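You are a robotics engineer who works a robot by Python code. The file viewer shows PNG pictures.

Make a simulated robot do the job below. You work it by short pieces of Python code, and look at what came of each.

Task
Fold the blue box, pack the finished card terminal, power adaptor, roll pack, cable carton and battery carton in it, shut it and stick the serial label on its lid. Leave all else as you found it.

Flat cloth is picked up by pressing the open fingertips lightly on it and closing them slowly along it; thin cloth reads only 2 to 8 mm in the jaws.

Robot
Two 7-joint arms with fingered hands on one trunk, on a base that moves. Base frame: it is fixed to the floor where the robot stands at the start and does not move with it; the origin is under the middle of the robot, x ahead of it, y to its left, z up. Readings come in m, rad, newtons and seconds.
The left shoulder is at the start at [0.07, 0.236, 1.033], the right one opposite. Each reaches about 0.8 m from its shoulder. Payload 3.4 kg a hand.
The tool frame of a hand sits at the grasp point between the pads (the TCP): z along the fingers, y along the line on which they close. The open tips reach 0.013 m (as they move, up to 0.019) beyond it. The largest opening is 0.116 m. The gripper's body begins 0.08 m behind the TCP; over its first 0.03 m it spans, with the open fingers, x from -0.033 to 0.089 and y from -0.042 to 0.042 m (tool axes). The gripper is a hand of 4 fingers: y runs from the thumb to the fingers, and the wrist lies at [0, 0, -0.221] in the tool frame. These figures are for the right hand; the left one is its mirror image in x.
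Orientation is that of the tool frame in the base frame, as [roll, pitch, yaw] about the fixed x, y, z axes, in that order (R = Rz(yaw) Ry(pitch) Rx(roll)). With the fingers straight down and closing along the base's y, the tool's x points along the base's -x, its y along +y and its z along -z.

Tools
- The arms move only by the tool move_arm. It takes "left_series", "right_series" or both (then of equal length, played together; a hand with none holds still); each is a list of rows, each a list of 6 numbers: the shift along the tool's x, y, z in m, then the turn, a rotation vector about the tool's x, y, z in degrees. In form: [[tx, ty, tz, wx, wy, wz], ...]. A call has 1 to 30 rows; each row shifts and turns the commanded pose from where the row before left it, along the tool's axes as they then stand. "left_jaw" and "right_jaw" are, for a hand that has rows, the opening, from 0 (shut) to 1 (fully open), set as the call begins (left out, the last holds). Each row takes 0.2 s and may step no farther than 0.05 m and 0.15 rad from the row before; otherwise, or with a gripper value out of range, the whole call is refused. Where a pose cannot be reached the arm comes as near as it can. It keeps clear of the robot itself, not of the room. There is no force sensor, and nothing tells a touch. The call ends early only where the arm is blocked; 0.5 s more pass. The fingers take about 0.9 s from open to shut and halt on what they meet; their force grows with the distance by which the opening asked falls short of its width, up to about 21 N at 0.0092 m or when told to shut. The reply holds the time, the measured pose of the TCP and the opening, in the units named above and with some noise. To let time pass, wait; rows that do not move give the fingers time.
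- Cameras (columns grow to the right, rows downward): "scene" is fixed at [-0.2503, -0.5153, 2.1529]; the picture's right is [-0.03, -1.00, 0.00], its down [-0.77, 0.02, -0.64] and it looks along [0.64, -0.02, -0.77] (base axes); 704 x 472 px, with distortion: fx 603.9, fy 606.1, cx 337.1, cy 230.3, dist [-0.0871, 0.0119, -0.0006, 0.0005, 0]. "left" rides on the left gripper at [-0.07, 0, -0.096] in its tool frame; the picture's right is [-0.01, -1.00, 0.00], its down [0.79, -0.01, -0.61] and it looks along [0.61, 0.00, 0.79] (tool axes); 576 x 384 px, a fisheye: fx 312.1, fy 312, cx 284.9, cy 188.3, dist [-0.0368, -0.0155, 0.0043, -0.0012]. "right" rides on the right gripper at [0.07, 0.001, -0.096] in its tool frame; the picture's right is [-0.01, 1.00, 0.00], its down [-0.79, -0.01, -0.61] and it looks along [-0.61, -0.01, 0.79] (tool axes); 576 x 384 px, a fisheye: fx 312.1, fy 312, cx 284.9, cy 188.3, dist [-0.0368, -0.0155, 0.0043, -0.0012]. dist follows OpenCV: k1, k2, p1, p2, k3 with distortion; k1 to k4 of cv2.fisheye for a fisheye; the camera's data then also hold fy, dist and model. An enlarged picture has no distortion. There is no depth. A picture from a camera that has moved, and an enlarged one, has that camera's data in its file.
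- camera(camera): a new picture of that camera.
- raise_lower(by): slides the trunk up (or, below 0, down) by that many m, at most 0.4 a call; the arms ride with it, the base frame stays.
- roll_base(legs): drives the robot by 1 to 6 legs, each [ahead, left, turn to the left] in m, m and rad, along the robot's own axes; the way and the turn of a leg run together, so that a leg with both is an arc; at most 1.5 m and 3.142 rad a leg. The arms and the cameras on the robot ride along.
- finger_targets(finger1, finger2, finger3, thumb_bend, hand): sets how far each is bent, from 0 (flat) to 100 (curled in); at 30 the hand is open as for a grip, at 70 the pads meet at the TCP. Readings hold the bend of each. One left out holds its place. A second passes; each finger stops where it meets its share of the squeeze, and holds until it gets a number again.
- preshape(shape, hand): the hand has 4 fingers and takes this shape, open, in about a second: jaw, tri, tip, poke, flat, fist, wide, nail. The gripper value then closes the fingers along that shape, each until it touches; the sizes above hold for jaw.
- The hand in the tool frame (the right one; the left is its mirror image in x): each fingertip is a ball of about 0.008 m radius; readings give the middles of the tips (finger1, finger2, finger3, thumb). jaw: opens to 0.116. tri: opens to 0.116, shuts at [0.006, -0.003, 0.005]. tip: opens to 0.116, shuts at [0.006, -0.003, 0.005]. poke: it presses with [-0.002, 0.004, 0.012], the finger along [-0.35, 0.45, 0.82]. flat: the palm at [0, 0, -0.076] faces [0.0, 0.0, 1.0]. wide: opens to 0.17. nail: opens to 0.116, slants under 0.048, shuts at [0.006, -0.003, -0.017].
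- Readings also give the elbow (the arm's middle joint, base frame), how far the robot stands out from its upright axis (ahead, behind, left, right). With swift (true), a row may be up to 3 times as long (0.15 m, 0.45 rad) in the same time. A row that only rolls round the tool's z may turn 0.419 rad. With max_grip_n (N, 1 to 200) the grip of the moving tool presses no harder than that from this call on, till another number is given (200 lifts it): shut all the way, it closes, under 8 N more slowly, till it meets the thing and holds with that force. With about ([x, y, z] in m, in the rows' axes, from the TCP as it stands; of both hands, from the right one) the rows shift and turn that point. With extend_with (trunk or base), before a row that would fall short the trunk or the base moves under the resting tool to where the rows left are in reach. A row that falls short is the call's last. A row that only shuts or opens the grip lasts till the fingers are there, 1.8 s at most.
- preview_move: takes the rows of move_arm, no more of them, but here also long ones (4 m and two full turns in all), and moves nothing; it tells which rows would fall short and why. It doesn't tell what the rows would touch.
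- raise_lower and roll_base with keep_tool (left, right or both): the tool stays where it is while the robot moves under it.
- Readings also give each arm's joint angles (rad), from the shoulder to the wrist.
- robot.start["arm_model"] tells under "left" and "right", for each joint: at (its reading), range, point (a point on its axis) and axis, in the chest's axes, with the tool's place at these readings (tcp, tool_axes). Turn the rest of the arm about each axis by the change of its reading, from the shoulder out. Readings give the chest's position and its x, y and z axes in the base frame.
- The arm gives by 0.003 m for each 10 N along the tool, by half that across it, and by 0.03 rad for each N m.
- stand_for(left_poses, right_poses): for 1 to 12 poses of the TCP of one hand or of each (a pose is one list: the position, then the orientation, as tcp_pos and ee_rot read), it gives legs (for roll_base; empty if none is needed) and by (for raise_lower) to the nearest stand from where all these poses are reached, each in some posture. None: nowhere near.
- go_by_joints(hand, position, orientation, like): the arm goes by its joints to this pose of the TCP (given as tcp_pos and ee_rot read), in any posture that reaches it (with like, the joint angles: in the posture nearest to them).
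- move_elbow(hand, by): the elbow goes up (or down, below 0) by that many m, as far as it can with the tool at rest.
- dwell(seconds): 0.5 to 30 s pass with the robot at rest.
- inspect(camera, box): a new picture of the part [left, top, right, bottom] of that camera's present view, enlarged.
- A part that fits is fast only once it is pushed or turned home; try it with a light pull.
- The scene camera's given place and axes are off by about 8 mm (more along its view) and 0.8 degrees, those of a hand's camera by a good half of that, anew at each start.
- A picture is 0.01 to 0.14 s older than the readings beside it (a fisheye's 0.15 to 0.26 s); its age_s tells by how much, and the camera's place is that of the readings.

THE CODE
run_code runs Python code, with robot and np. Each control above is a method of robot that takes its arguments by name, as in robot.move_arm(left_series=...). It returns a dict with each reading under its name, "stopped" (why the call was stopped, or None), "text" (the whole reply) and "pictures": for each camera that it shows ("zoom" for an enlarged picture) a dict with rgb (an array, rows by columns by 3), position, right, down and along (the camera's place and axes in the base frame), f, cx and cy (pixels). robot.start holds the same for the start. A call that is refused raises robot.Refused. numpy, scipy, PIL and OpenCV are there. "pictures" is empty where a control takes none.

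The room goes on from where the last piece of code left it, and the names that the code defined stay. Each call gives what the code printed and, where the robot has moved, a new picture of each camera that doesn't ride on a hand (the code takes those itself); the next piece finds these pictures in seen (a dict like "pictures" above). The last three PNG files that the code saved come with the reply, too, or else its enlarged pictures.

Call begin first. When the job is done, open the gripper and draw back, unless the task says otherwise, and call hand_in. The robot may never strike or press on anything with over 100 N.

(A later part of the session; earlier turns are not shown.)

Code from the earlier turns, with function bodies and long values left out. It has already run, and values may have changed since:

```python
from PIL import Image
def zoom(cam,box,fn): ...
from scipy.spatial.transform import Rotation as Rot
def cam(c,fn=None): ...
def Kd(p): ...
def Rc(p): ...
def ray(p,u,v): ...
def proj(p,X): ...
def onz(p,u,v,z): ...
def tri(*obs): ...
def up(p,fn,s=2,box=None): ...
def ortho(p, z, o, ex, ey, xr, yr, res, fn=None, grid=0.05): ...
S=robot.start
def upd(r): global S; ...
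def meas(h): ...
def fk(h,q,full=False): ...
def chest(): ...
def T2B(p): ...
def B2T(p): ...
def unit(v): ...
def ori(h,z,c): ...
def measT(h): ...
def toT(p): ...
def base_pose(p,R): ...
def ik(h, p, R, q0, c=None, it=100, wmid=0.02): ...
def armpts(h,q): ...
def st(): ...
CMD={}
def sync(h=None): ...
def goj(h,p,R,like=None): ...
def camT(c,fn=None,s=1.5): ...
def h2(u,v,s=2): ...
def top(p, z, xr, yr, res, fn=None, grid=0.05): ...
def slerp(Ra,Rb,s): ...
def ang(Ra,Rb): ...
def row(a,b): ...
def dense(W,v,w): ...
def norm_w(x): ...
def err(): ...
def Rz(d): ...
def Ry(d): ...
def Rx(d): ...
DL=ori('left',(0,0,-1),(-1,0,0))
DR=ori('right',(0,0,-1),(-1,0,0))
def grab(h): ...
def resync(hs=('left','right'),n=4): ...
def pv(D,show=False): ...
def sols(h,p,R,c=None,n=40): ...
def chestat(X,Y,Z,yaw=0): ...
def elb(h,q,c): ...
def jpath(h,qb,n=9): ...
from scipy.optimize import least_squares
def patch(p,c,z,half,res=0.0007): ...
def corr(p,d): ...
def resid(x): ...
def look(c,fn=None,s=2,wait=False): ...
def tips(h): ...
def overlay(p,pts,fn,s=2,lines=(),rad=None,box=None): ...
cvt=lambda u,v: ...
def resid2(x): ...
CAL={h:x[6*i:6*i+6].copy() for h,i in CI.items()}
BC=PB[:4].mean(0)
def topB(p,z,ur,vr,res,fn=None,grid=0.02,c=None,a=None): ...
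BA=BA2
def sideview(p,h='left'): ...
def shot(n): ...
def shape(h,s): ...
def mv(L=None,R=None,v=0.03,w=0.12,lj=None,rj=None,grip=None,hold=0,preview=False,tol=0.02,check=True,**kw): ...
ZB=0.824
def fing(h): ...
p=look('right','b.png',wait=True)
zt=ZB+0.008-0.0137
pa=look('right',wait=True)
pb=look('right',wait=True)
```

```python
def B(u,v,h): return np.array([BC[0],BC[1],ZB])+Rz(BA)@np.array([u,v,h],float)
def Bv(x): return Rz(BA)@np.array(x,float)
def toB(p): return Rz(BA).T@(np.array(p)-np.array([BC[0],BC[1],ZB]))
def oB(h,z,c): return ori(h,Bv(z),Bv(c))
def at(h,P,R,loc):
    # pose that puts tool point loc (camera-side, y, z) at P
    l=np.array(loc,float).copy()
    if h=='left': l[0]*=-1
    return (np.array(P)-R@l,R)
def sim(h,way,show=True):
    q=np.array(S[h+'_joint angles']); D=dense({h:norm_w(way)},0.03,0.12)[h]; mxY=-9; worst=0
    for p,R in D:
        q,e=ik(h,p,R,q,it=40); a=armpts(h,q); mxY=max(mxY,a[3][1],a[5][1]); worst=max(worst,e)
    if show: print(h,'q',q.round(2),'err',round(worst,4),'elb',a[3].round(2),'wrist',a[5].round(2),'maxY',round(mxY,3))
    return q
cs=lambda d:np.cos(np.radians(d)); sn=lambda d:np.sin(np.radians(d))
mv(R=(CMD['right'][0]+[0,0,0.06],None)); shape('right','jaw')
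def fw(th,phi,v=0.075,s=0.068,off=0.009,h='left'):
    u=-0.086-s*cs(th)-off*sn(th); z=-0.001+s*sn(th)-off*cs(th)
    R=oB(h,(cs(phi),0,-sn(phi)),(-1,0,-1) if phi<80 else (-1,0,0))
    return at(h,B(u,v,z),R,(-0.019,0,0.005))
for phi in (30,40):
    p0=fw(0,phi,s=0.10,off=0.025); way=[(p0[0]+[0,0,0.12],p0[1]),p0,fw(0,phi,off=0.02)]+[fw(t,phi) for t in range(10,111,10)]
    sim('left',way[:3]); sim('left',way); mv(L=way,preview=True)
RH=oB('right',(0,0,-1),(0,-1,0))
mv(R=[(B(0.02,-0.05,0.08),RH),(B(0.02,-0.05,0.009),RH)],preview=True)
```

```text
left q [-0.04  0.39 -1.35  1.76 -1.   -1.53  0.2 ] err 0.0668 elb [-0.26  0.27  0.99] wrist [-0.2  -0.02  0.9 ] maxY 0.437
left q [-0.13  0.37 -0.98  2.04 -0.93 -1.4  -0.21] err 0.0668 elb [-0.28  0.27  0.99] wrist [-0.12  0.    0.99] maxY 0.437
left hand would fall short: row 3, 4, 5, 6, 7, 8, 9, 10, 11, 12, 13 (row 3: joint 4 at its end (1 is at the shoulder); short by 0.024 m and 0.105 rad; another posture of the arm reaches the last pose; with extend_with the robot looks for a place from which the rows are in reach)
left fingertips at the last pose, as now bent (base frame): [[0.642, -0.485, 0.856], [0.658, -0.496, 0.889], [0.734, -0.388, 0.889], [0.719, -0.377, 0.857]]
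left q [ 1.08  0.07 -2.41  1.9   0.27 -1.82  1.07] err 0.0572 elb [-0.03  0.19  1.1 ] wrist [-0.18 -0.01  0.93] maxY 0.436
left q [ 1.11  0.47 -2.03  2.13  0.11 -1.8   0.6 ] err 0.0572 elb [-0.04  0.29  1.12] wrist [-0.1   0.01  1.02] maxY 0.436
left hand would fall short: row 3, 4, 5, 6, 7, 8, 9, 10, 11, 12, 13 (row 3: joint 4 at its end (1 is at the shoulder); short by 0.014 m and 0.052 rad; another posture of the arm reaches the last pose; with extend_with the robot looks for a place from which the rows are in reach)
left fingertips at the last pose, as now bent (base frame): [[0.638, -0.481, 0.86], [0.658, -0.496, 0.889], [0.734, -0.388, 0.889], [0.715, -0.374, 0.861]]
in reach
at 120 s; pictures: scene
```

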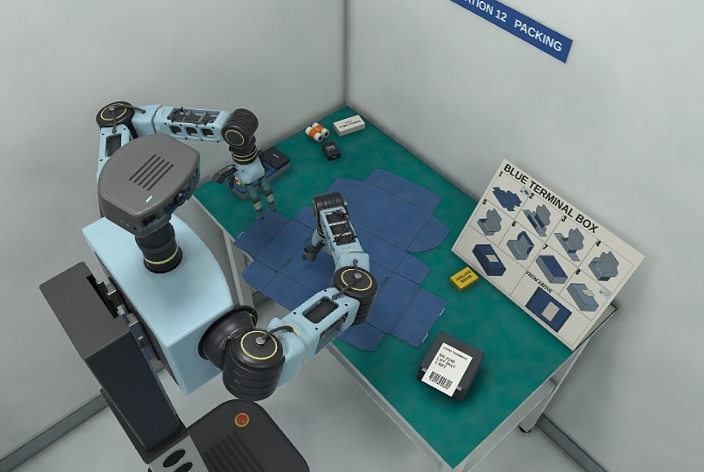

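```python
mv(R=(B(0.02,-0.05,0.08),RH),rj=0.5)
r=upd(robot.roll_base(legs=[[-0.05,0,0]])); sync(); st()
for phi in (35,45):
    p0=fw(0,phi,s=0.10,off=0.025); way=[((0.02,0.1,0.92),DL),(p0[0]+[0,0,0.1],p0[1]),p0,fw(0,phi,off=0.02)]+[fw(t,phi) for t in range(10,111,10)]
    sim('left',way[:4]); sim('left',way); mv(L=way,preview=True)
mv(R=[(B(0.02,-0.05,0.08),RH),(B(0.02,-0.05,0.009),RH)],preview=True)
```

```text
left p [0.     0.2007 1.0495] z [-0.001  0.    -1.   ] c [-1.    -0.     0.001] gap 0.1156 jaw q [ 1.35  1.24 -1.26  2.22  1.57 -1.69 -0.59] elb [-0.2   0.44  1.24]
right p [ 0.1495 -0.0327  0.9022] z [-0.004  0.002 -1.   ] c [ 0.274 -0.962 -0.003] gap 0.0574 jaw q [ 1.32  0.01 -1.6   0.95  1.38 -1.4  -2.47] elb [-0.05 -0.26  1.18]
chest [-0.3779 -0.049   1.2536] t 125.5
left q [ 0.34  0.43 -1.58  1.77 -0.58 -1.62  0.29] err 0.0018 elb [-0.22  0.27  1.01] wrist [-0.19 -0.02  0.92] maxY 0.428
left q [ 0.22  0.45 -1.12  1.98 -0.56 -1.53 -0.14] err 0.0018 elb [-0.24  0.28  1.  ] wrist [-0.11  0.01  1.  ] maxY 0.428
in reach
left q [ 0.73  0.43 -1.88  1.88 -0.11 -1.67  0.5 ] err 0.0 elb [-0.14  0.28  1.05] wrist [-0.17 -0.01  0.95] maxY 0.428
left q [ 0.71  0.57 -1.49  2.03 -0.03 -1.66  0.13] err 0.0 elb [-0.15  0.31  1.07] wrist [-0.09  0.01  1.04] maxY 0.428
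in reach
right hand would fall short: row 3, 4, 5 (row 3: the arm is stretched; short by 0.018 m and 0.0 rad; the last pose is in reach with the trunk moved by -0.1 m; with extend_with the robot looks for a place from which the rows are in reach)
right fingertips at the last pose, as now bent (base frame): [[0.656, -0.59, 0.829], [0.678, -0.559, 0.829], [0.739, -0.602, 0.829], [0.717, -0.633, 0.829]]
at 125 s; pictures: scene
```

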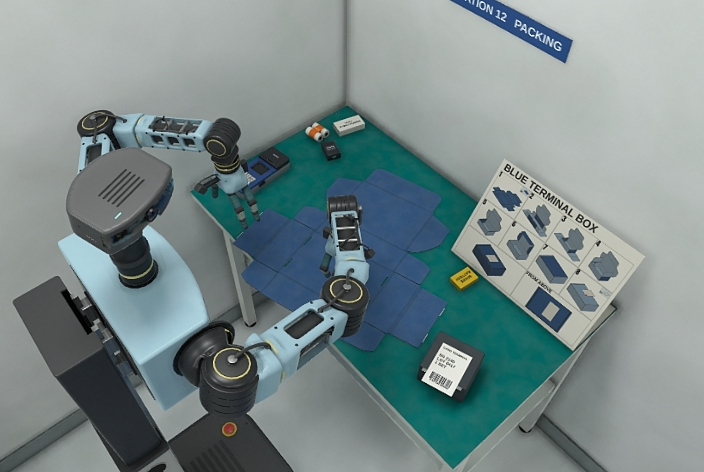

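```python
r=upd(robot.raise_lower(by=-0.03)); sync()
mv(R=[(B(0.012,-0.075,0.06),RH),(B(0.012,-0.075,0.02),RH)]); mv(R=(B(0.012,-0.075,0.009),RH),v=0.005); fing('right')
phi=35; p0=fw(0,phi,s=0.105,off=0.025)
mv(L=[((0.02,0.1,0.92),DL),(p0[0]+[0,0,0.1],p0[1])],lj=0.5); st()
mv(L=p0,v=0.02); err()
a=look('left',wait=True); b=look('right')
def duo(a,b,fn='a.png',s=1.25):
    im=Image.fromarray(np.hstack([a['rgb'],b['rgb']])); im.resize((int(im.width*s),int(im.height*s)),Image.LANCZOS).save(fn)
duo(a,b)
```

```text
right tcp [ 0.1953 -0.0603  0.837 ] gap 0.0573 bend [50.0, 50.0, 50.0, 50.0] tips [ 0.0367  0.0048  0.0372  0.0045 -0.0378  0.0051 -0.0371  0.0047]
left p [-0.0573  0.0244  0.887 ] z [ 0.788  0.22  -0.574] c [-0.552 -0.158 -0.819] gap 0.0582 jaw q [ 1.41  0.   -2.32  2.23  0.55 -2.01  1.15] elb [-0.04  0.16  1.16]
right p [ 0.1951 -0.0615  0.8359] z [-0.    -0.002 -1.   ] c [ 0.274 -0.962  0.002] gap 0.0574 jaw q [ 1.25 -0.24 -1.54  0.32  1.36 -1.31 -2.84] elb [-0.07 -0.2   1.14]
chest [-0.3797 -0.0502  1.2247] t 133.1
left err mm [-0.1  1.4  0.3] deg [ 0.02 -0.12 -0.06]
right err mm [-1.3 -0.   2.9] deg [0.16 0.26 0.06]
at 135 s; pictures: scene, a.png
```

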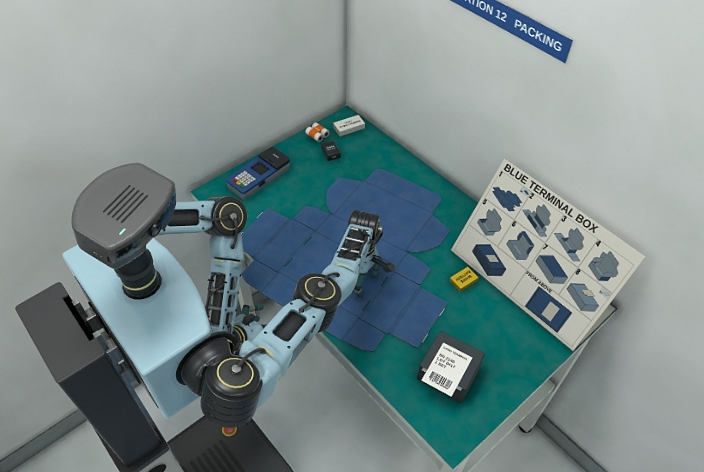

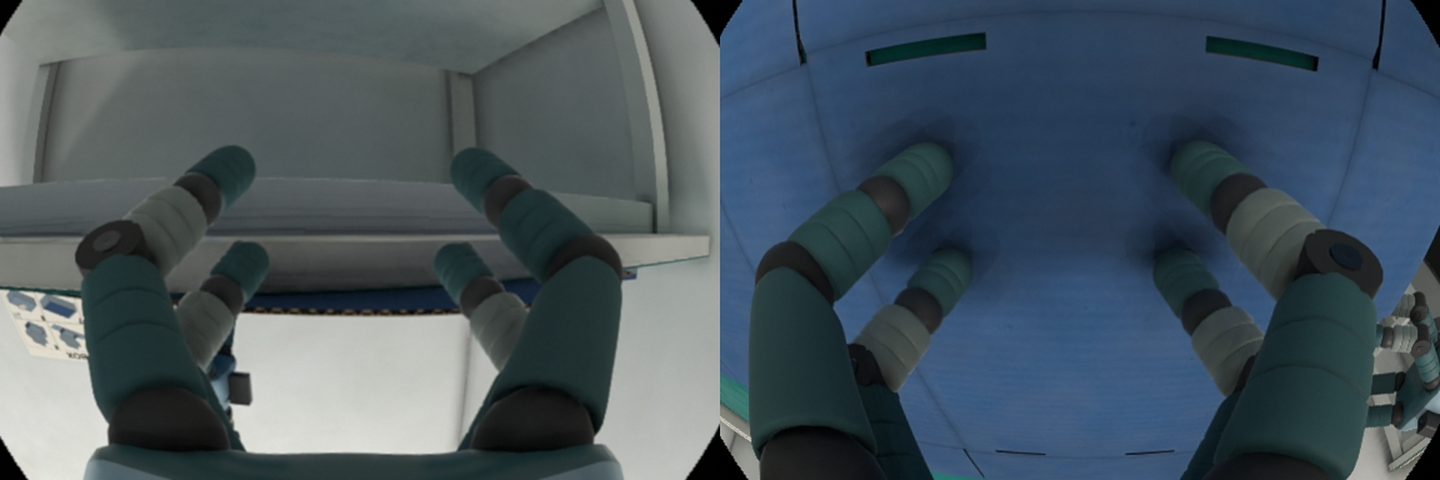

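```python
mv(L=[fw(0,phi,off=0.022,s=0.07)]+[fw(t,phi,s=0.068) for t in range(5,46,10)],v=0.008); err(); fing('left')
a=look('left',wait=True); b=look('right'); duo(a,b)
```

```text
left err mm [-1.5  1.4 -0.4] deg [ 0.01  0.3  -0.15]
right err mm [-0.9  0.9  5.8] deg [0.34 0.49 0.06]
left tcp [-0.0076  0.0383  0.8516] gap 0.0586 bend [50.0, 50.0, 50.0, 50.0] tips [ 0.0369  0.0054  0.0372  0.0055 -0.0372  0.0048 -0.0366  0.0053]
at 140 s; pictures: scene, a.png
```

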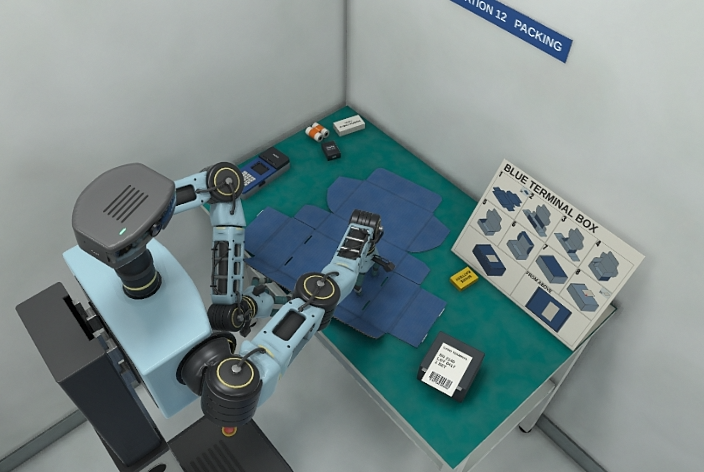

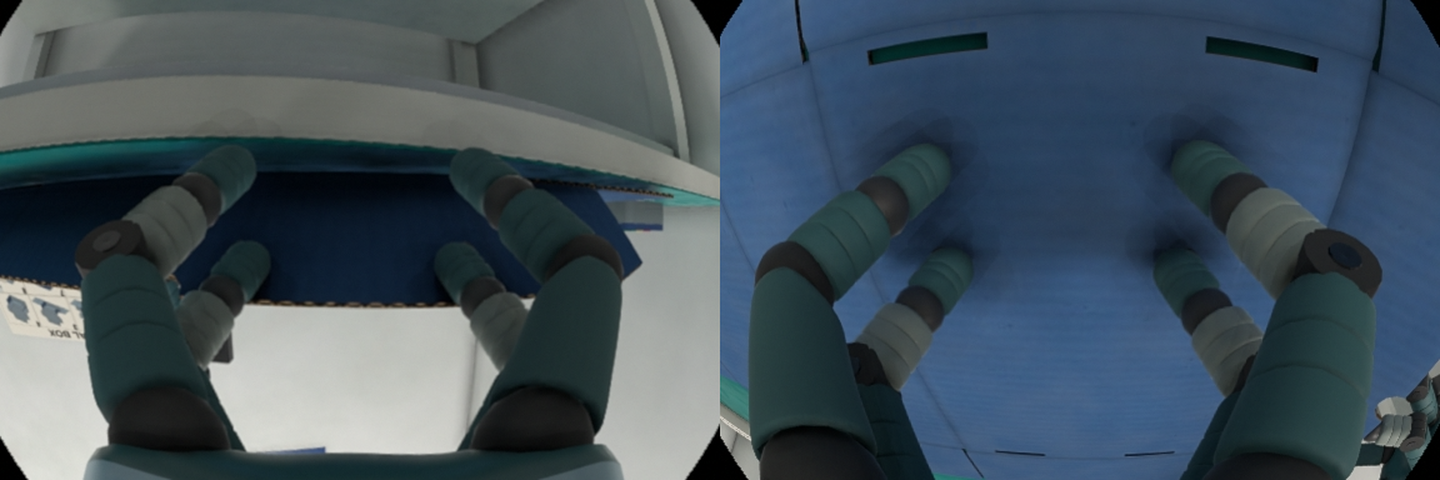

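```python
def rotax(p,a,deg):
    R=Rot.from_rotvec(unit(a)*np.radians(deg)).as_matrix(); T=np.eye(4); T[:3,:3]=R; T[:3,3]=np.array(p)-R@np.array(p); return T
A0=dict(F=0,Bk=0,lid=0,tuck=0,eFL=0,eFR=0,eBL=0,eBR=0,sL=0,sR=0,tL=0,tR=0,iL=0,iR=0,wL=0,wR=0)
def model(A={},T0=None):
    a=dict(A0); a.update(A); out={}
    if T0 is None:
        T0=np.eye(4); T0[:3,:3]=Rz(BA); T0[:3,3]=B(0,0,-0.001)
    def add(n,T,poly): P=np.c_[np.array(poly,float),np.zeros(len(poly)),np.ones(len(poly))]; out[n]=(P@T.T)[:,:3]
    add('base',T0,[(-.086,-.133),(-.086,.133),(.086,.133),(.086,-.133)])
    TF=T0@rotax((-.086,0,0),(0,1,0),a['F']); add('F',TF,[(-.086,-.13),(-.166,-.13),(-.166,.13),(-.086,.13)])
    TB=T0@rotax((.086,0,0),(0,-1,0),a['Bk']); add('Bk',TB,[(.086,-.13),(.167,-.13),(.167,.13),(.086,.13)])
    TL=TB@rotax((.167,0,0),(0,-1,0),a['lid']); add('lid',TL,[(.167,-.122),(.332,-.122),(.332,.122),(.167,.122)])
    TT=TL@rotax((.332,0,0),(0,-1,0),a['tuck']); add('tuck',TT,[(.332,-.119),(.395,-.117),(.407,-.11),(.412,-.097),(.412,.097),(.407,.11),(.395,.117),(.332,.119)])
    for n,s in(('L',1),('R',-1)):
        m=lambda L:[(u,s*v) for u,v in L]; ax=(s,0,0)
        add('eF'+n,TF@rotax((0,s*.13,0),ax,a['eF'+n]),m([(-.089,.13),(-.089,.212),(-.149,.212),(-.160,.188),(-.165,.13)]))
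        add('eB'+n,TB@rotax((0,s*.13,0),ax,a['eB'+n]),m([(.089,.13),(.089,.212),(.149,.212),(.160,.188),(.165,.13)]))
        add('w'+n,TL@rotax((0,s*.122,0),ax,a['w'+n]),m([(.168,.122),(.173,.138),(.19,.161),(.24,.194),(.305,.194),(.329,.122)]))
        TS=T0@rotax((0,s*.133,0),ax,a['s'+n]); add('s'+n,TS,m([(-.087,.133),(-.087,.213),(.087,.213),(.087,.133)]))
        TS2=TS@rotax((0,s*.213,0),ax,a['t'+n]); add('t'+n,TS2,m([(-.085,.213),(-.085,.2205),(.085,.2205),(.085,.213)]))
        TS3=TS2@rotax((0,s*.2205,0),ax,a['i'+n]); add('i'+n,TS3,m([(-.083,.2205),(-.081,.300),(.081,.300),(.083,.2205)]))
        for k,sg in(('a',1),('b',-1)): add('slot'+n+k,T0,m([(sg*.028,.124),(sg*.063,.124),(sg*.063,.129),(sg*.028,.129)]))
    return out
def ovm(p,A={},fn=None,s=2,only=None,box=None,T0=None,pts=()):
    M=model(A,T0); L=[]
    for n,P in M.items():
        if only is None or n in only or (n.startswith('slot') and 'base' in only): L+=[(P[i],P[(i+1)%len(P)]) for i in range(len(P))]
    return overlay(p,pts,fn,s,L,box=box)
_=ovm(a,dict(F=45),'a.png',only=['F','eFL','eFR','base','sL','iL'])
_=ovm(b,dict(F=45),'b.png')
def zoomc(c,box,fn=None):
    p=toT(robot.inspect(camera=c,box=box)['pictures']['zoom']); p=corr(p,CAL[c]) if c=='scene' else p
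    if fn: Image.fromarray(p['rgb']).save(fn)
    return p
z=zoomc('scene',[220,180,470,360],'c.png')
```

```text
at 140 s; pictures: a.png, b.png, c.png
```

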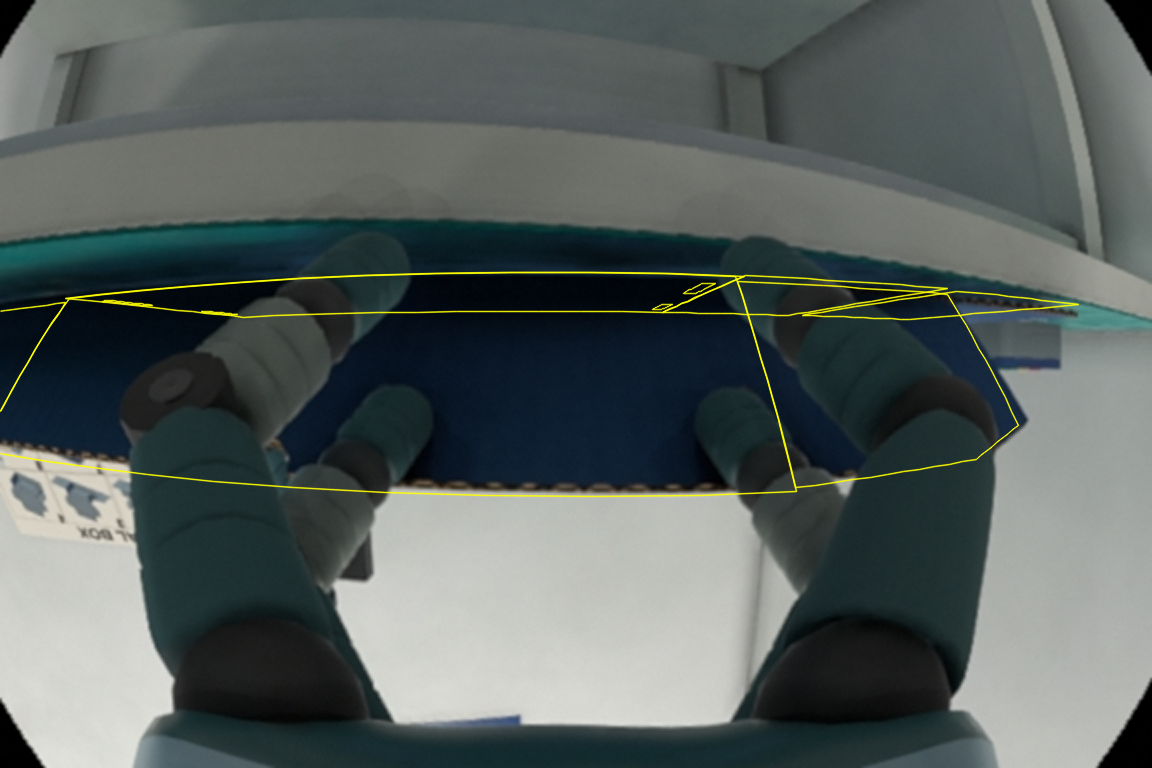

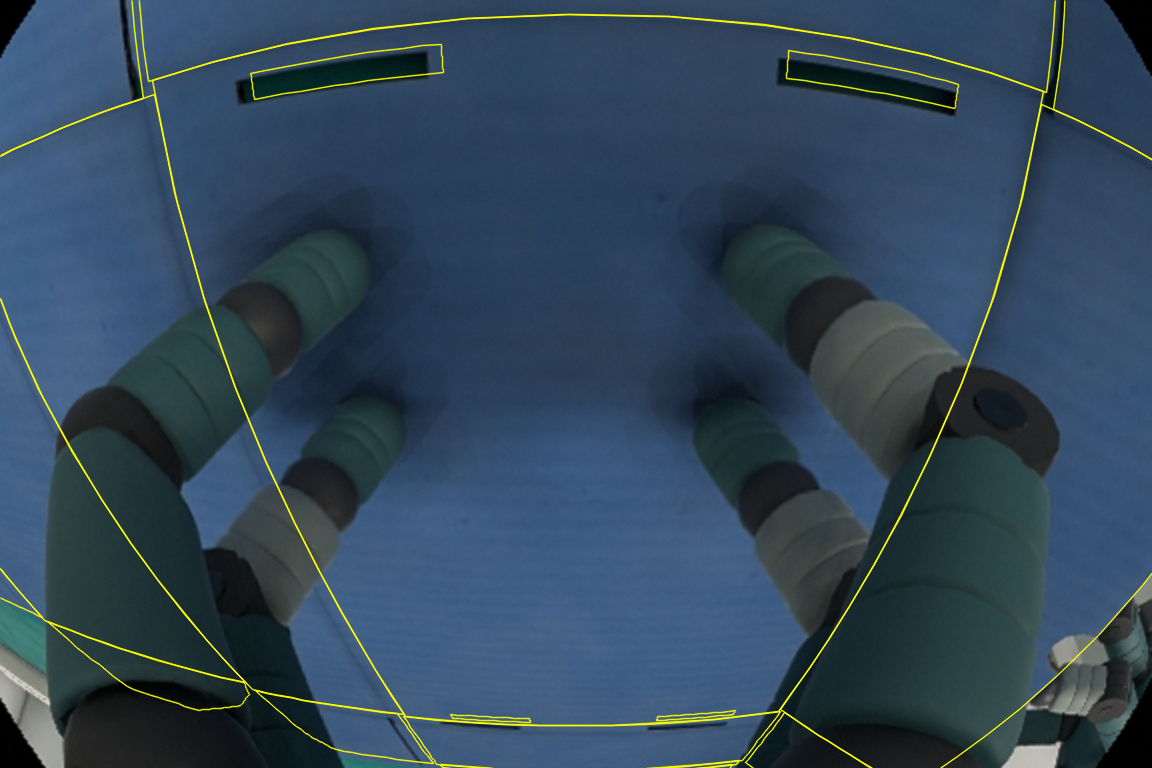

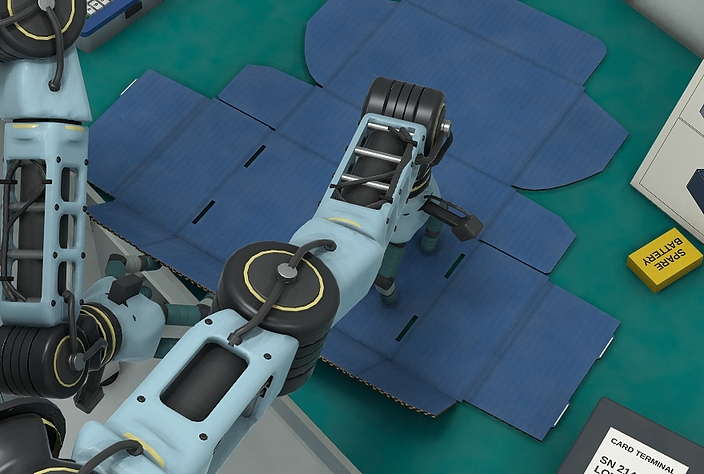

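```python
mv(L=[fw(t,phi,s=0.066) for t in range(50,101,10)],v=0.008); err()
a=look('left',wait=True)
mv(L=[fw(t,phi,s=0.066,off=0.012) for t in range(90,39,-10)],v=0.01); err()
a2=look('left',wait=True); b=look('right')
z=zoomc('scene',[220,180,470,360],'c.png')
i1=ovm(a,dict(F=100),None,1.25,only=['F','eFL','eFR']); i2=ovm(a2,dict(F=75),None,1.25,only=['F','eFL','eFR']); Image.fromarray(np.hstack([i1,i2])).save('a.png')
_=ovm(b,dict(F=75),'b.png',only=['F','eFL','eFR'])
```

```text
left err mm [-2.8 -0.2  2.4] deg [-0.08 -0.03 -0.22]
right err mm [-0.8  0.1  3.3] deg [ 0.06 -0.2   0.06]
left err mm [-1.6  0.2  0.8] deg [0.05 0.01 0.09]
right err mm [-0.5  1.5  3.7] deg [ 0.02 -0.09 -0.11]
at 147 s; pictures: scene, c.png, a.png, b.png
```

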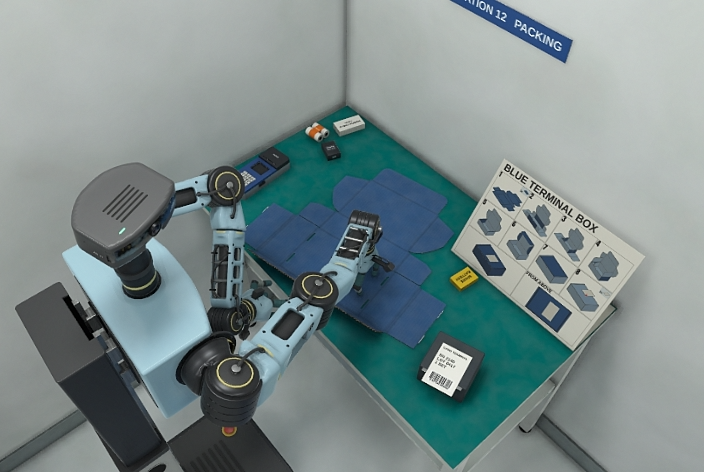

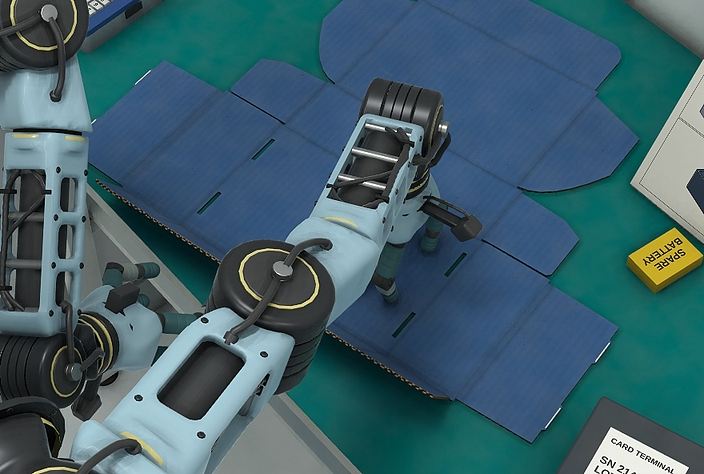

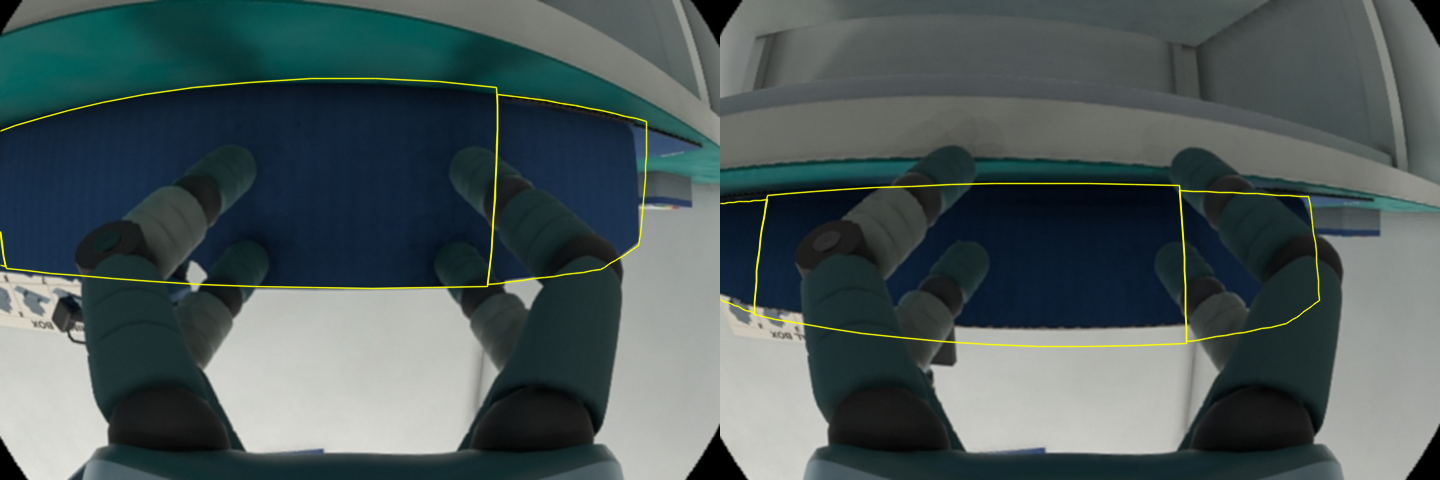

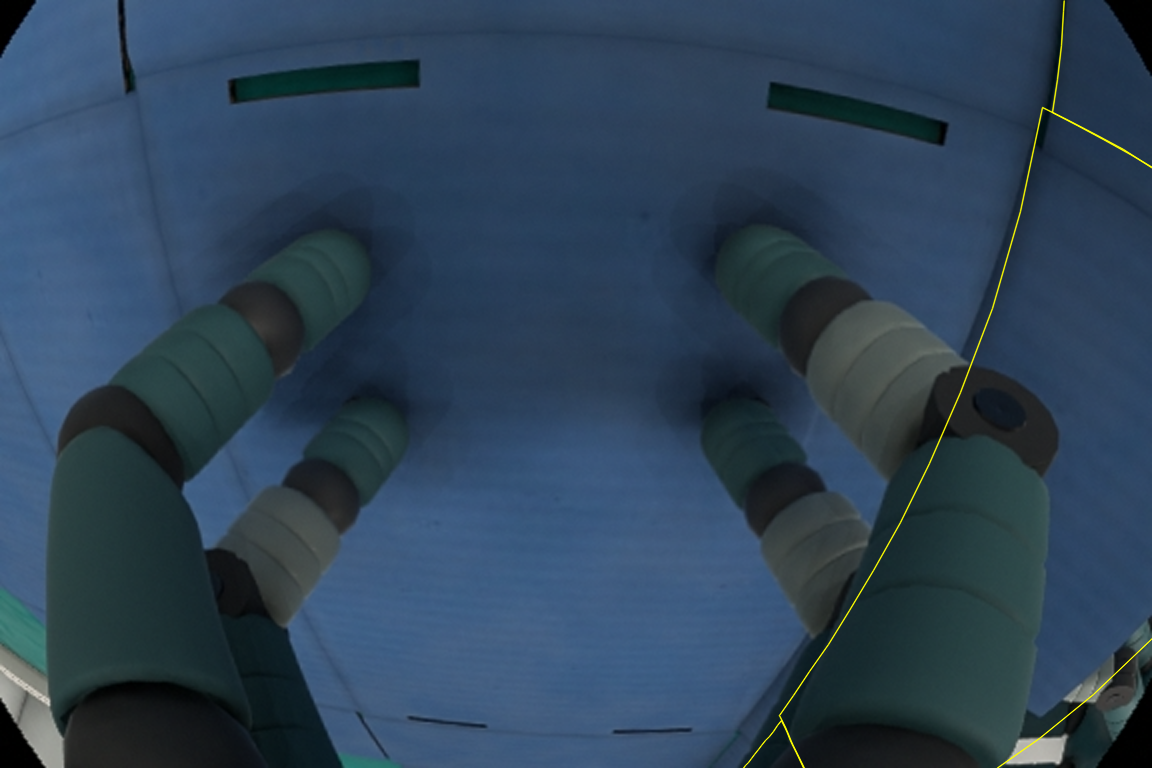

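```python
AN=dict(A0)
def T0of(x,y,a,z=0,rx=0,ry=0):
    T=np.eye(4); T[:3,:3]=Rz(a)@Ry(ry)@Rx(rx); T[:3,3]=(x,y,ZB-0.001+z); return T
def fit(obs,free,commit=True,init={}):
    # obs: (cam,(u,v),panel,spec) spec: int vertex | (i,j) edge | 'c' centre
    global BC,BA
    cur=dict(AN); cur.update(x=BC[0],y=BC[1],a=BA,z=0,rx=0,ry=0); cur.update(init)
    def f(vv):
        d=dict(cur); d.update(zip(free,vv)); M=model(d,T0of(d['x'],d['y'],d['a'],d['z'],d['rx'],d['ry'])); r=[]
        for p,uv,n,sp in obs:
            P=M[n]
            if isinstance(sp,tuple):
                o,dd=ray(p,*uv); nn=unit(np.cross(P[sp[0]]-o,P[sp[1]]-o)); r+=[nn@dd*p['f']]
            else: r+=list(proj(p,P.mean(0) if sp=='c' else P[sp])[0]-np.array(uv))
        return np.array(r)
    s=least_squares(f,[cur[k] for k in free],x_scale=[0.01 if k in'xyz' else 3 for k in free]); d=dict(cur); d.update(zip(free,s.x))
    print({k:round(float(d[k]),4) for k in free},'res',f(s.x).round(1))
    if commit:
        BC=np.array([d['x'],d['y']]); BA=d['a']
        for k in A0: AN[k]=d[k]
    return d
fit([(b,h2(325,80),'slotRa','c'),(b,h2(858,112),'slotRb','c'),(b,h2(447,721),'slotLa','c'),(b,h2(652,730),'slotLb','c')],['x','y','a'])
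fit([(a2,h2(1060-720,326,1.25),'F',(1,2))],['F'],init=dict(F=60))
fit([(a,h2(370,285,1.25),'F',(1,2)),(a,h2(636,246,1.25),'eFL',2)],['F'],commit=False,init=dict(F=95))
fit([(z,(451,399),'eFR',1),(z,(441,398),'eFR',2)],['F'],commit=False)
_=ovm(z,AN,'a.png',1.5)
```

```text
{'x': 0.1733, 'y': 0.0131, 'a': 12.2965} res [-0.8 -0.2  0.6  0.6  0.4 -0.9 -0.  -1.3]
{'F': 52.8642} res [0.]
{'F': 90.0934} res [-4.1 -1.9 -0.4]
{'F': 56.9951} res [-1.9 -2.9 -8.7 -5.1]
at 147 s; pictures: a.png
```

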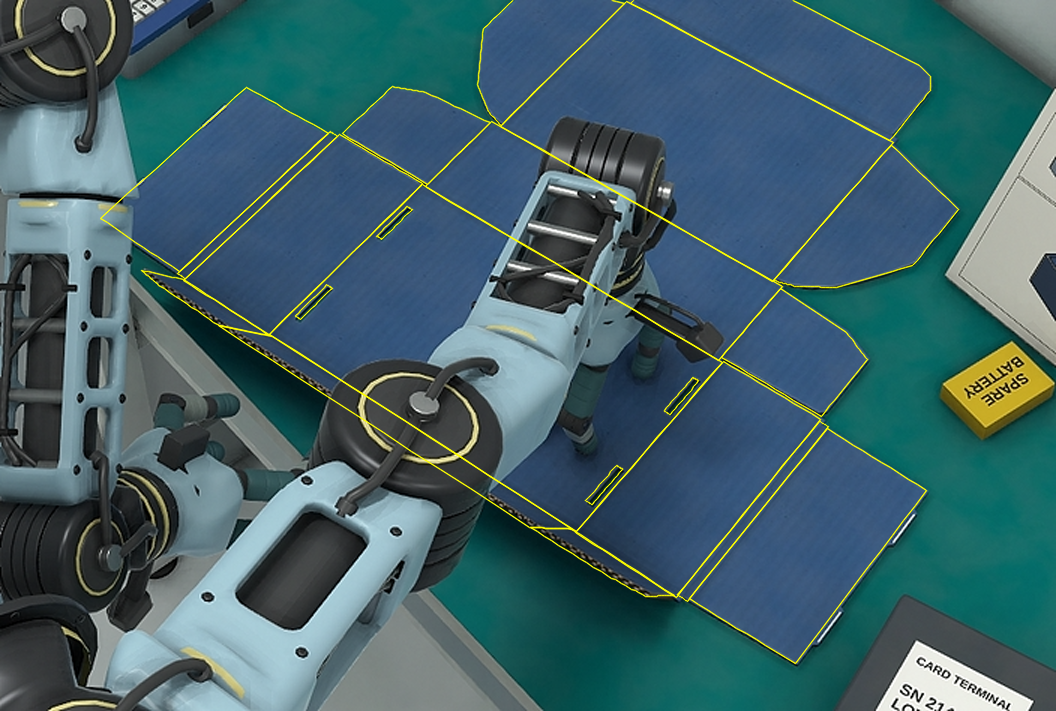

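```python
mv(R=[(CMD['right'][0]+[0,0,0.12],None),((0.08,-0.22,1.02),RH)],L=(CMD['left'][0]+Bv([-0.03,0,0.06]),None))
th=AN['F']; RG=oB('left',(cs(th),0,-sn(th)),(0,1,0))
def fwp(s,v=0.0,th=th): return B(-0.086-s*cs(th),v,-0.001+s*sn(th))
way=[(fwp(0.12,0.02),RG),(fwp(0.058,0.02),RG)]
sim('left',way); mv(L=way,preview=True)
mv(L=way[0],lj=0.35); st()
a=look('left',wait=True); _=ovm(a,AN,'a.png',1.5)
```

```text
left q [ 1.6   0.24 -2.21  2.01  0.73 -1.37 -0.85] err 0.0 elb [-0.04  0.23  1.22] wrist [-0.08 -0.02  1.05] maxY 0.226
in reach
left p [0.0136 0.0004 0.9196] z [ 0.59   0.128 -0.797] c [-0.207  0.978  0.004] gap 0.0394 jaw q [ 2.02 -0.02 -2.34  2.2   1.02 -1.2  -0.56] elb [-0.06  0.16  1.33]
right p [ 0.0801 -0.2236  1.0171] z [ 0.     0.002 -1.   ] c [ 0.274 -0.962 -0.002] gap 0.0581 jaw q [ 1.48  0.8  -1.42  1.84  1.53 -1.67 -2.4 ] elb [-0.1  -0.46  1.21]
chest [-0.3795 -0.051   1.2283] t 153.7
at 154 s; pictures: scene, a.png
```

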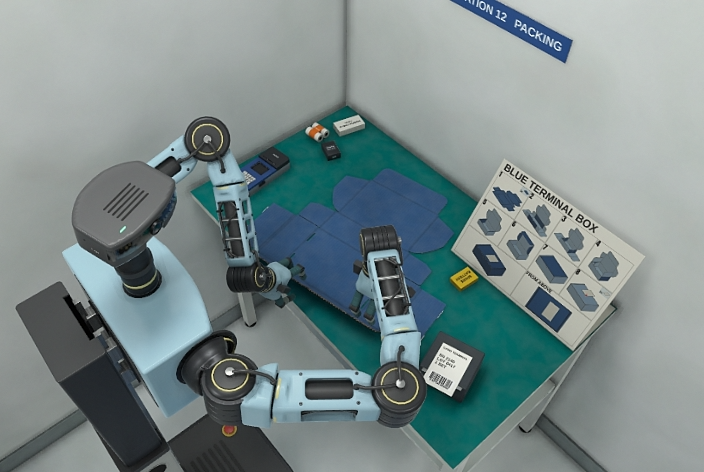

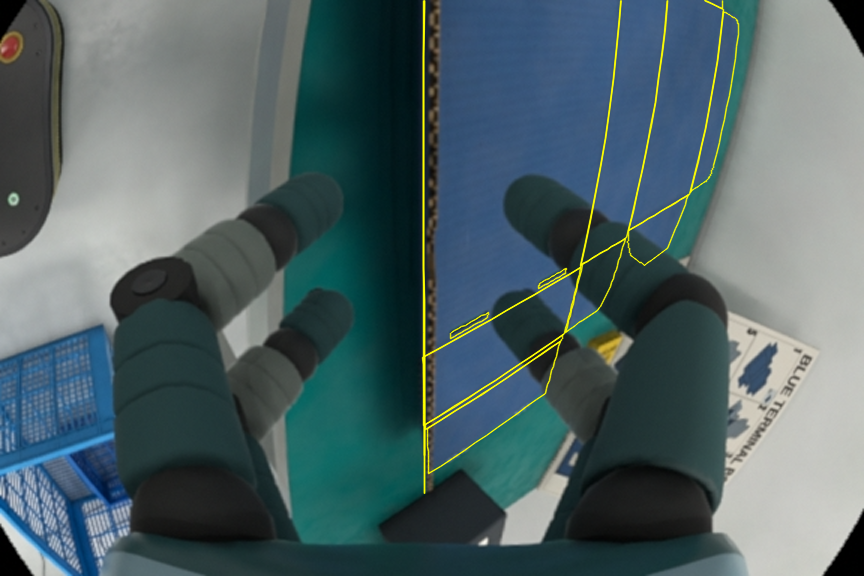

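```python
mv(L=(fwp(0.058,0.02)+Bv([0.0015*sn(th),0,0.0015*cs(th)]),RG),v=0.015); mv(lj=0.0,grip=200); fing('left')
def carry(h,x,y,a,dz=0,ref=None):
    p,R=CMD[h] if ref is None else ref
    Rr=Rz(a-BA); return (np.array([x,y,0])+Rr@(p-np.array([BC[0],BC[1],0]))+[0,0,dz],Rr@R)
way=[carry('left',BC[0],BC[1],BA,0.004),carry('left',0.125,0.022,BA-1,0.004),carry('left',0.11,0.02,0,0.004),carry('left',0.11,0.02,0,0.0)]
mv(L=way,v=0.008,w=0.025); fing('left')
BC=np.array([0.11,0.02]); BA=0.0
z=zoomc('scene',[200,160,480,380]); _=ovm(z,AN,'a.png',1.5)
a=look('left',wait=True); _=ovm(a,AN,'b.png',1.5)
```

```text
left tcp [0.0516 0.0075 0.8729] gap 0.0001 bend [71.0, 71.0, 71.0, 70.0] tips [ 0.0071  0.005   0.0072  0.0031 -0.0063  0.0042 -0.0062  0.0038]
left tcp [-0.0114  0.0409  0.8728] gap 0.0001 bend [70.0, 71.0, 71.0, 72.0] tips [ 0.0071  0.0047  0.0063  0.0044 -0.0063  0.0042 -0.005   0.0044]
at 162 s; pictures: scene, a.png, b.png
```

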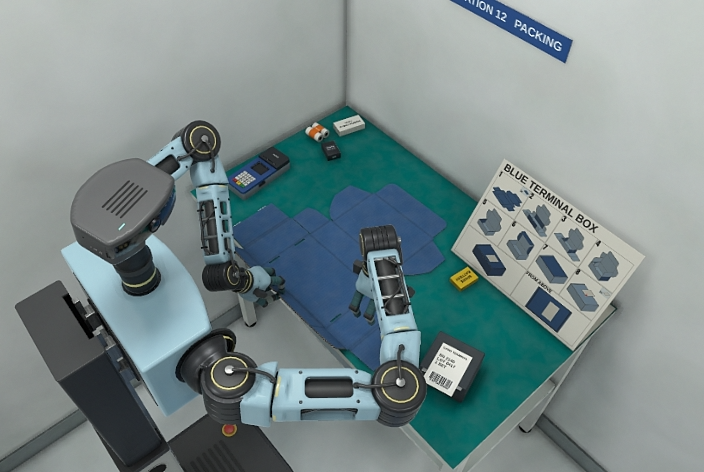

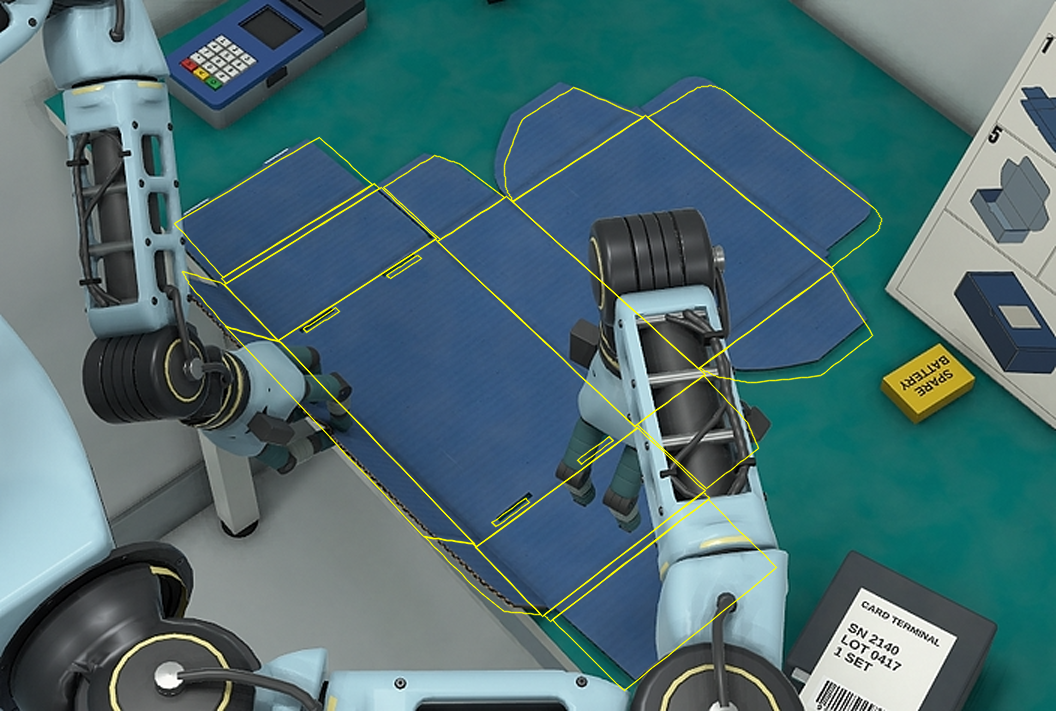

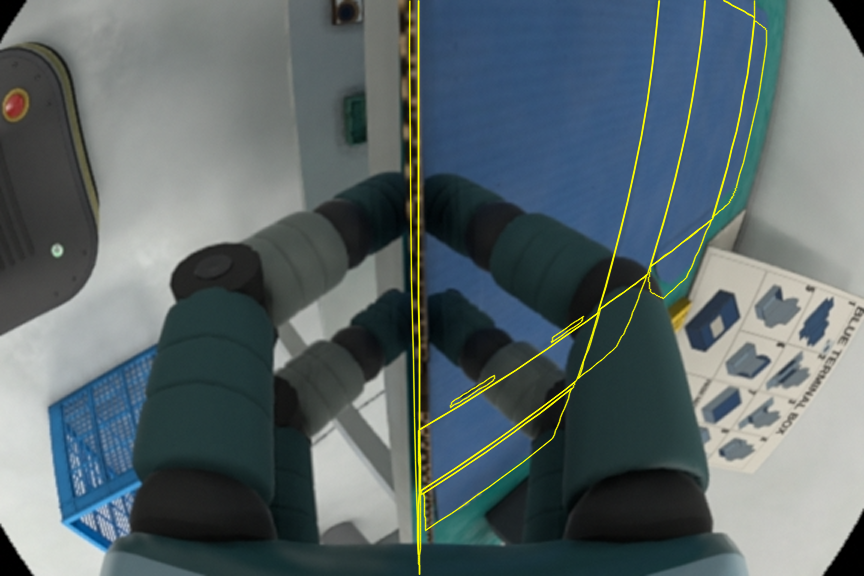

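```python
mv(lj=0.35); mv(L=(fwp(0.13,0.02,53),None),v=0.02)
h15=lambda u,v:h2(u,v,1.5)
fit([(z,h15(558,84),'wL',4),(z,h15(316,138),'iL',2),(z,h15(866,322),'wR',4),(z,h15(515,506),'slotRb','c'),(z,h15(644,682),'iR',1)],['x','y','a'])
LH=oB('left',(0,0,-1),(0,1,0))
mv(L=[(B(0.0,0.0,0.13),LH),(B(0.04,0.0,0.06),LH)],lj=0.3)
a=look('left',wait=True); _=ovm(a,AN,'b.png',1.5)
phi=40; p0=fw(53,phi,v=0.0,s=0.066,off=0.025,h='right')
way=[((0.02,-0.2,0.98),DR),(p0[0]+[-0.02,-0.03,0.06],p0[1]),p0]+[fw(t,phi,v=0,s=0.066,h='right') for t in range(60,131,10)]
sim('right',way[:3]); sim('right',way); mv(R=way,preview=True)
```

```text
left hand would fall short: row 4 (row 4: joint 4 at its end (1 is at the shoulder); short by 0.01 m and 0.0 rad; the last pose is in reach with the trunk moved by 0.05 m; with extend_with the robot looks for a place from which the rows are in reach)
left fingertips at the last pose, as now bent (base frame): [[0.602, -0.324, 0.906], [0.573, -0.348, 0.907], [0.6, -0.382, 0.941], [0.63, -0.359, 0.941]]
Traceback (most recent call last):
  File "code36", line 2, in <module>
    mv(lj=0.35); mv(L=(fwp(0.13,0.02,53),None),v=0.02)
                 ~~^^^^^^^^^^^^^^^^^^^^^^^^^^^^^^^^^^^
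  File "code25", line 11, in mv
    if check and not pv(D): raise RuntimeError('not in reach, nothing moved')
                            ^^^^^^^^^^^^^^^^^^^^^^^^^^^^^^^^^^^^^^^^^^^^^^^^^
RuntimeError: not in reach, nothing moved
at 163 s; pictures: scene
```

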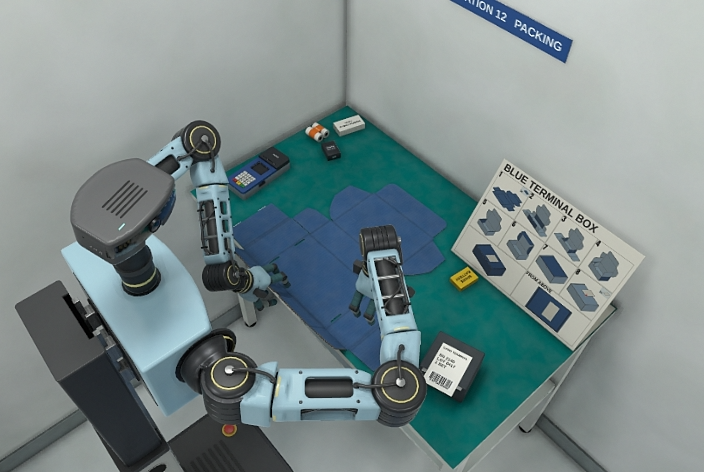

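```python
h15=lambda u,v:h2(u,v,1.5)
mv(L=[(fwp(0.085,0.02,53),None),(fwp(0.11,0.02,53),oB('left',(cs(65),0,-sn(65)),(0,1,0)))],v=0.015)
fit([(z,h15(558,84),'wL',4),(z,h15(316,138),'iL',2),(z,h15(866,322),'wR',4),(z,h15(515,506),'slotRb','c'),(z,h15(644,682),'iR',1)],['x','y','a'])
LH=oB('left',(0,0,-1),(0,1,0))
mv(L=[(B(-0.1,0.0,0.13),LH),(B(0.0,0.0,0.13),LH),(B(0.04,0.0,0.06),LH)],lj=0.3)
a=look('left',wait=True); _=ovm(a,AN,'b.png',1.5)
phi=40; p0=fw(53,phi,v=0.0,s=0.066,off=0.025,h='right')
way=[((0.02,-0.15,0.95),DR),(p0[0]+[-0.01,-0.03,0.04],p0[1]),p0]+[fw(t,phi,v=0,s=0.066,h='right') for t in range(60,131,10)]
sim('right',way[:3]); sim('right',way); mv(R=way,preview=True)
```

```text
{'x': 0.1129, 'y': 0.0204, 'a': 2.1488} res [ 2.4 -1.2 -4.5  0.6  2.7 -0.9  2.3  1.  -2.8 -0.4]
right q [ 1.12 -0.09 -2.13  1.87  0.24 -1.77  0.61] err 0.0 elb [-0.08 -0.24  1.1 ] wrist [-0.22  0.01  0.99] maxY 0.008
right q [ 1.07  0.07 -1.89  1.75  0.16 -1.59  0.3 ] err 0.0 elb [-0.07 -0.28  1.09] wrist [-0.12  0.01  1.01] maxY 0.012
in reach
at 168 s; pictures: scene, b.png
```

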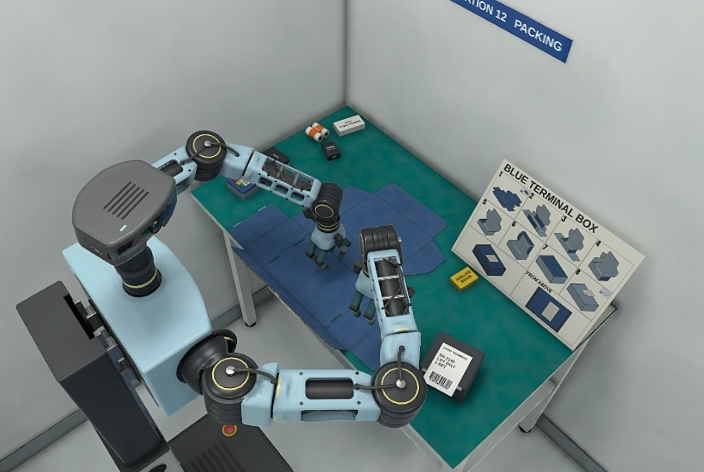

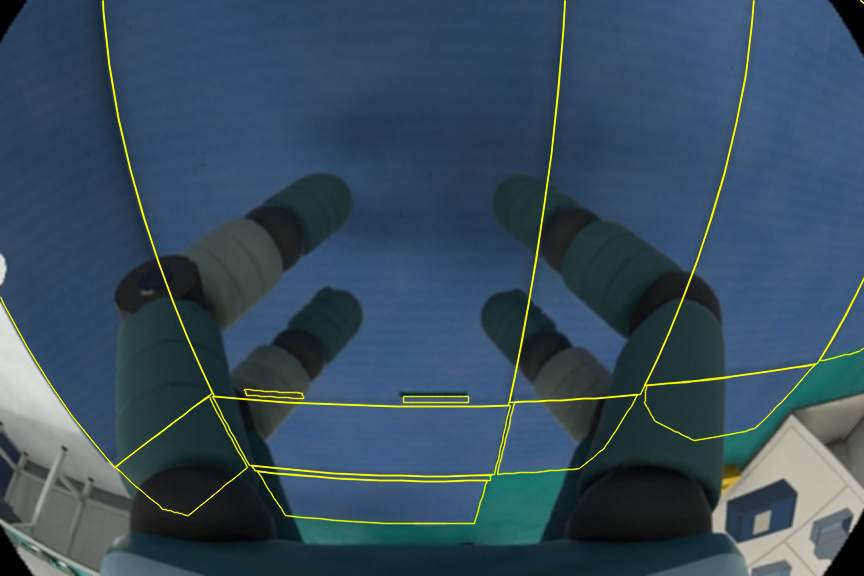

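```python
mv(L=(B(0.04,0.0,0.02),LH)); mv(L=(B(0.04,0.0,0.008),LH),v=0.005); fing('left')
mv(R=way[:2]); mv(R=p0,v=0.015)
def fwr(t,off=0.009): return fw(t,max(40,t-75),v=0,s=0.066,h='right',off=off)
mv(R=[fwr(t) for t in (60,70,80,90,100,110,116,122)],v=0.008); err()
a=look('left',wait=True)
mv(R=[fwr(t) for t in (110,100,90,80,70,60)],v=0.012)
a2=look('left',wait=True); b=look('right')
i1=ovm(a,dict(F=122),None,1.25,only=['F','eFL','eFR','base']); i2=ovm(a2,dict(F=85),None,1.25,only=['F','eFL','eFR','base']); Image.fromarray(np.hstack([i1,i2])).save('a.png')
z=zoomc('scene',[200,200,420,380]); _=ovm(z,dict(F=85),'b.png',1.5)
```

```text
left tcp [0.1516 0.0225 0.8361] gap 0.0349 bend [58.0, 58.0, 58.0, 58.0] tips [ 0.0252  0.0056  0.025   0.0056 -0.0247  0.0043 -0.0248  0.0053]
left err mm [-1.4  1.3  4.6] deg [ 0.01 -0.15 -0.01]
right err mm [-1.6 -1.6 -0.5] deg [ 0.28 -0.19  0.45]
at 185 s; pictures: scene, a.png, b.png
```

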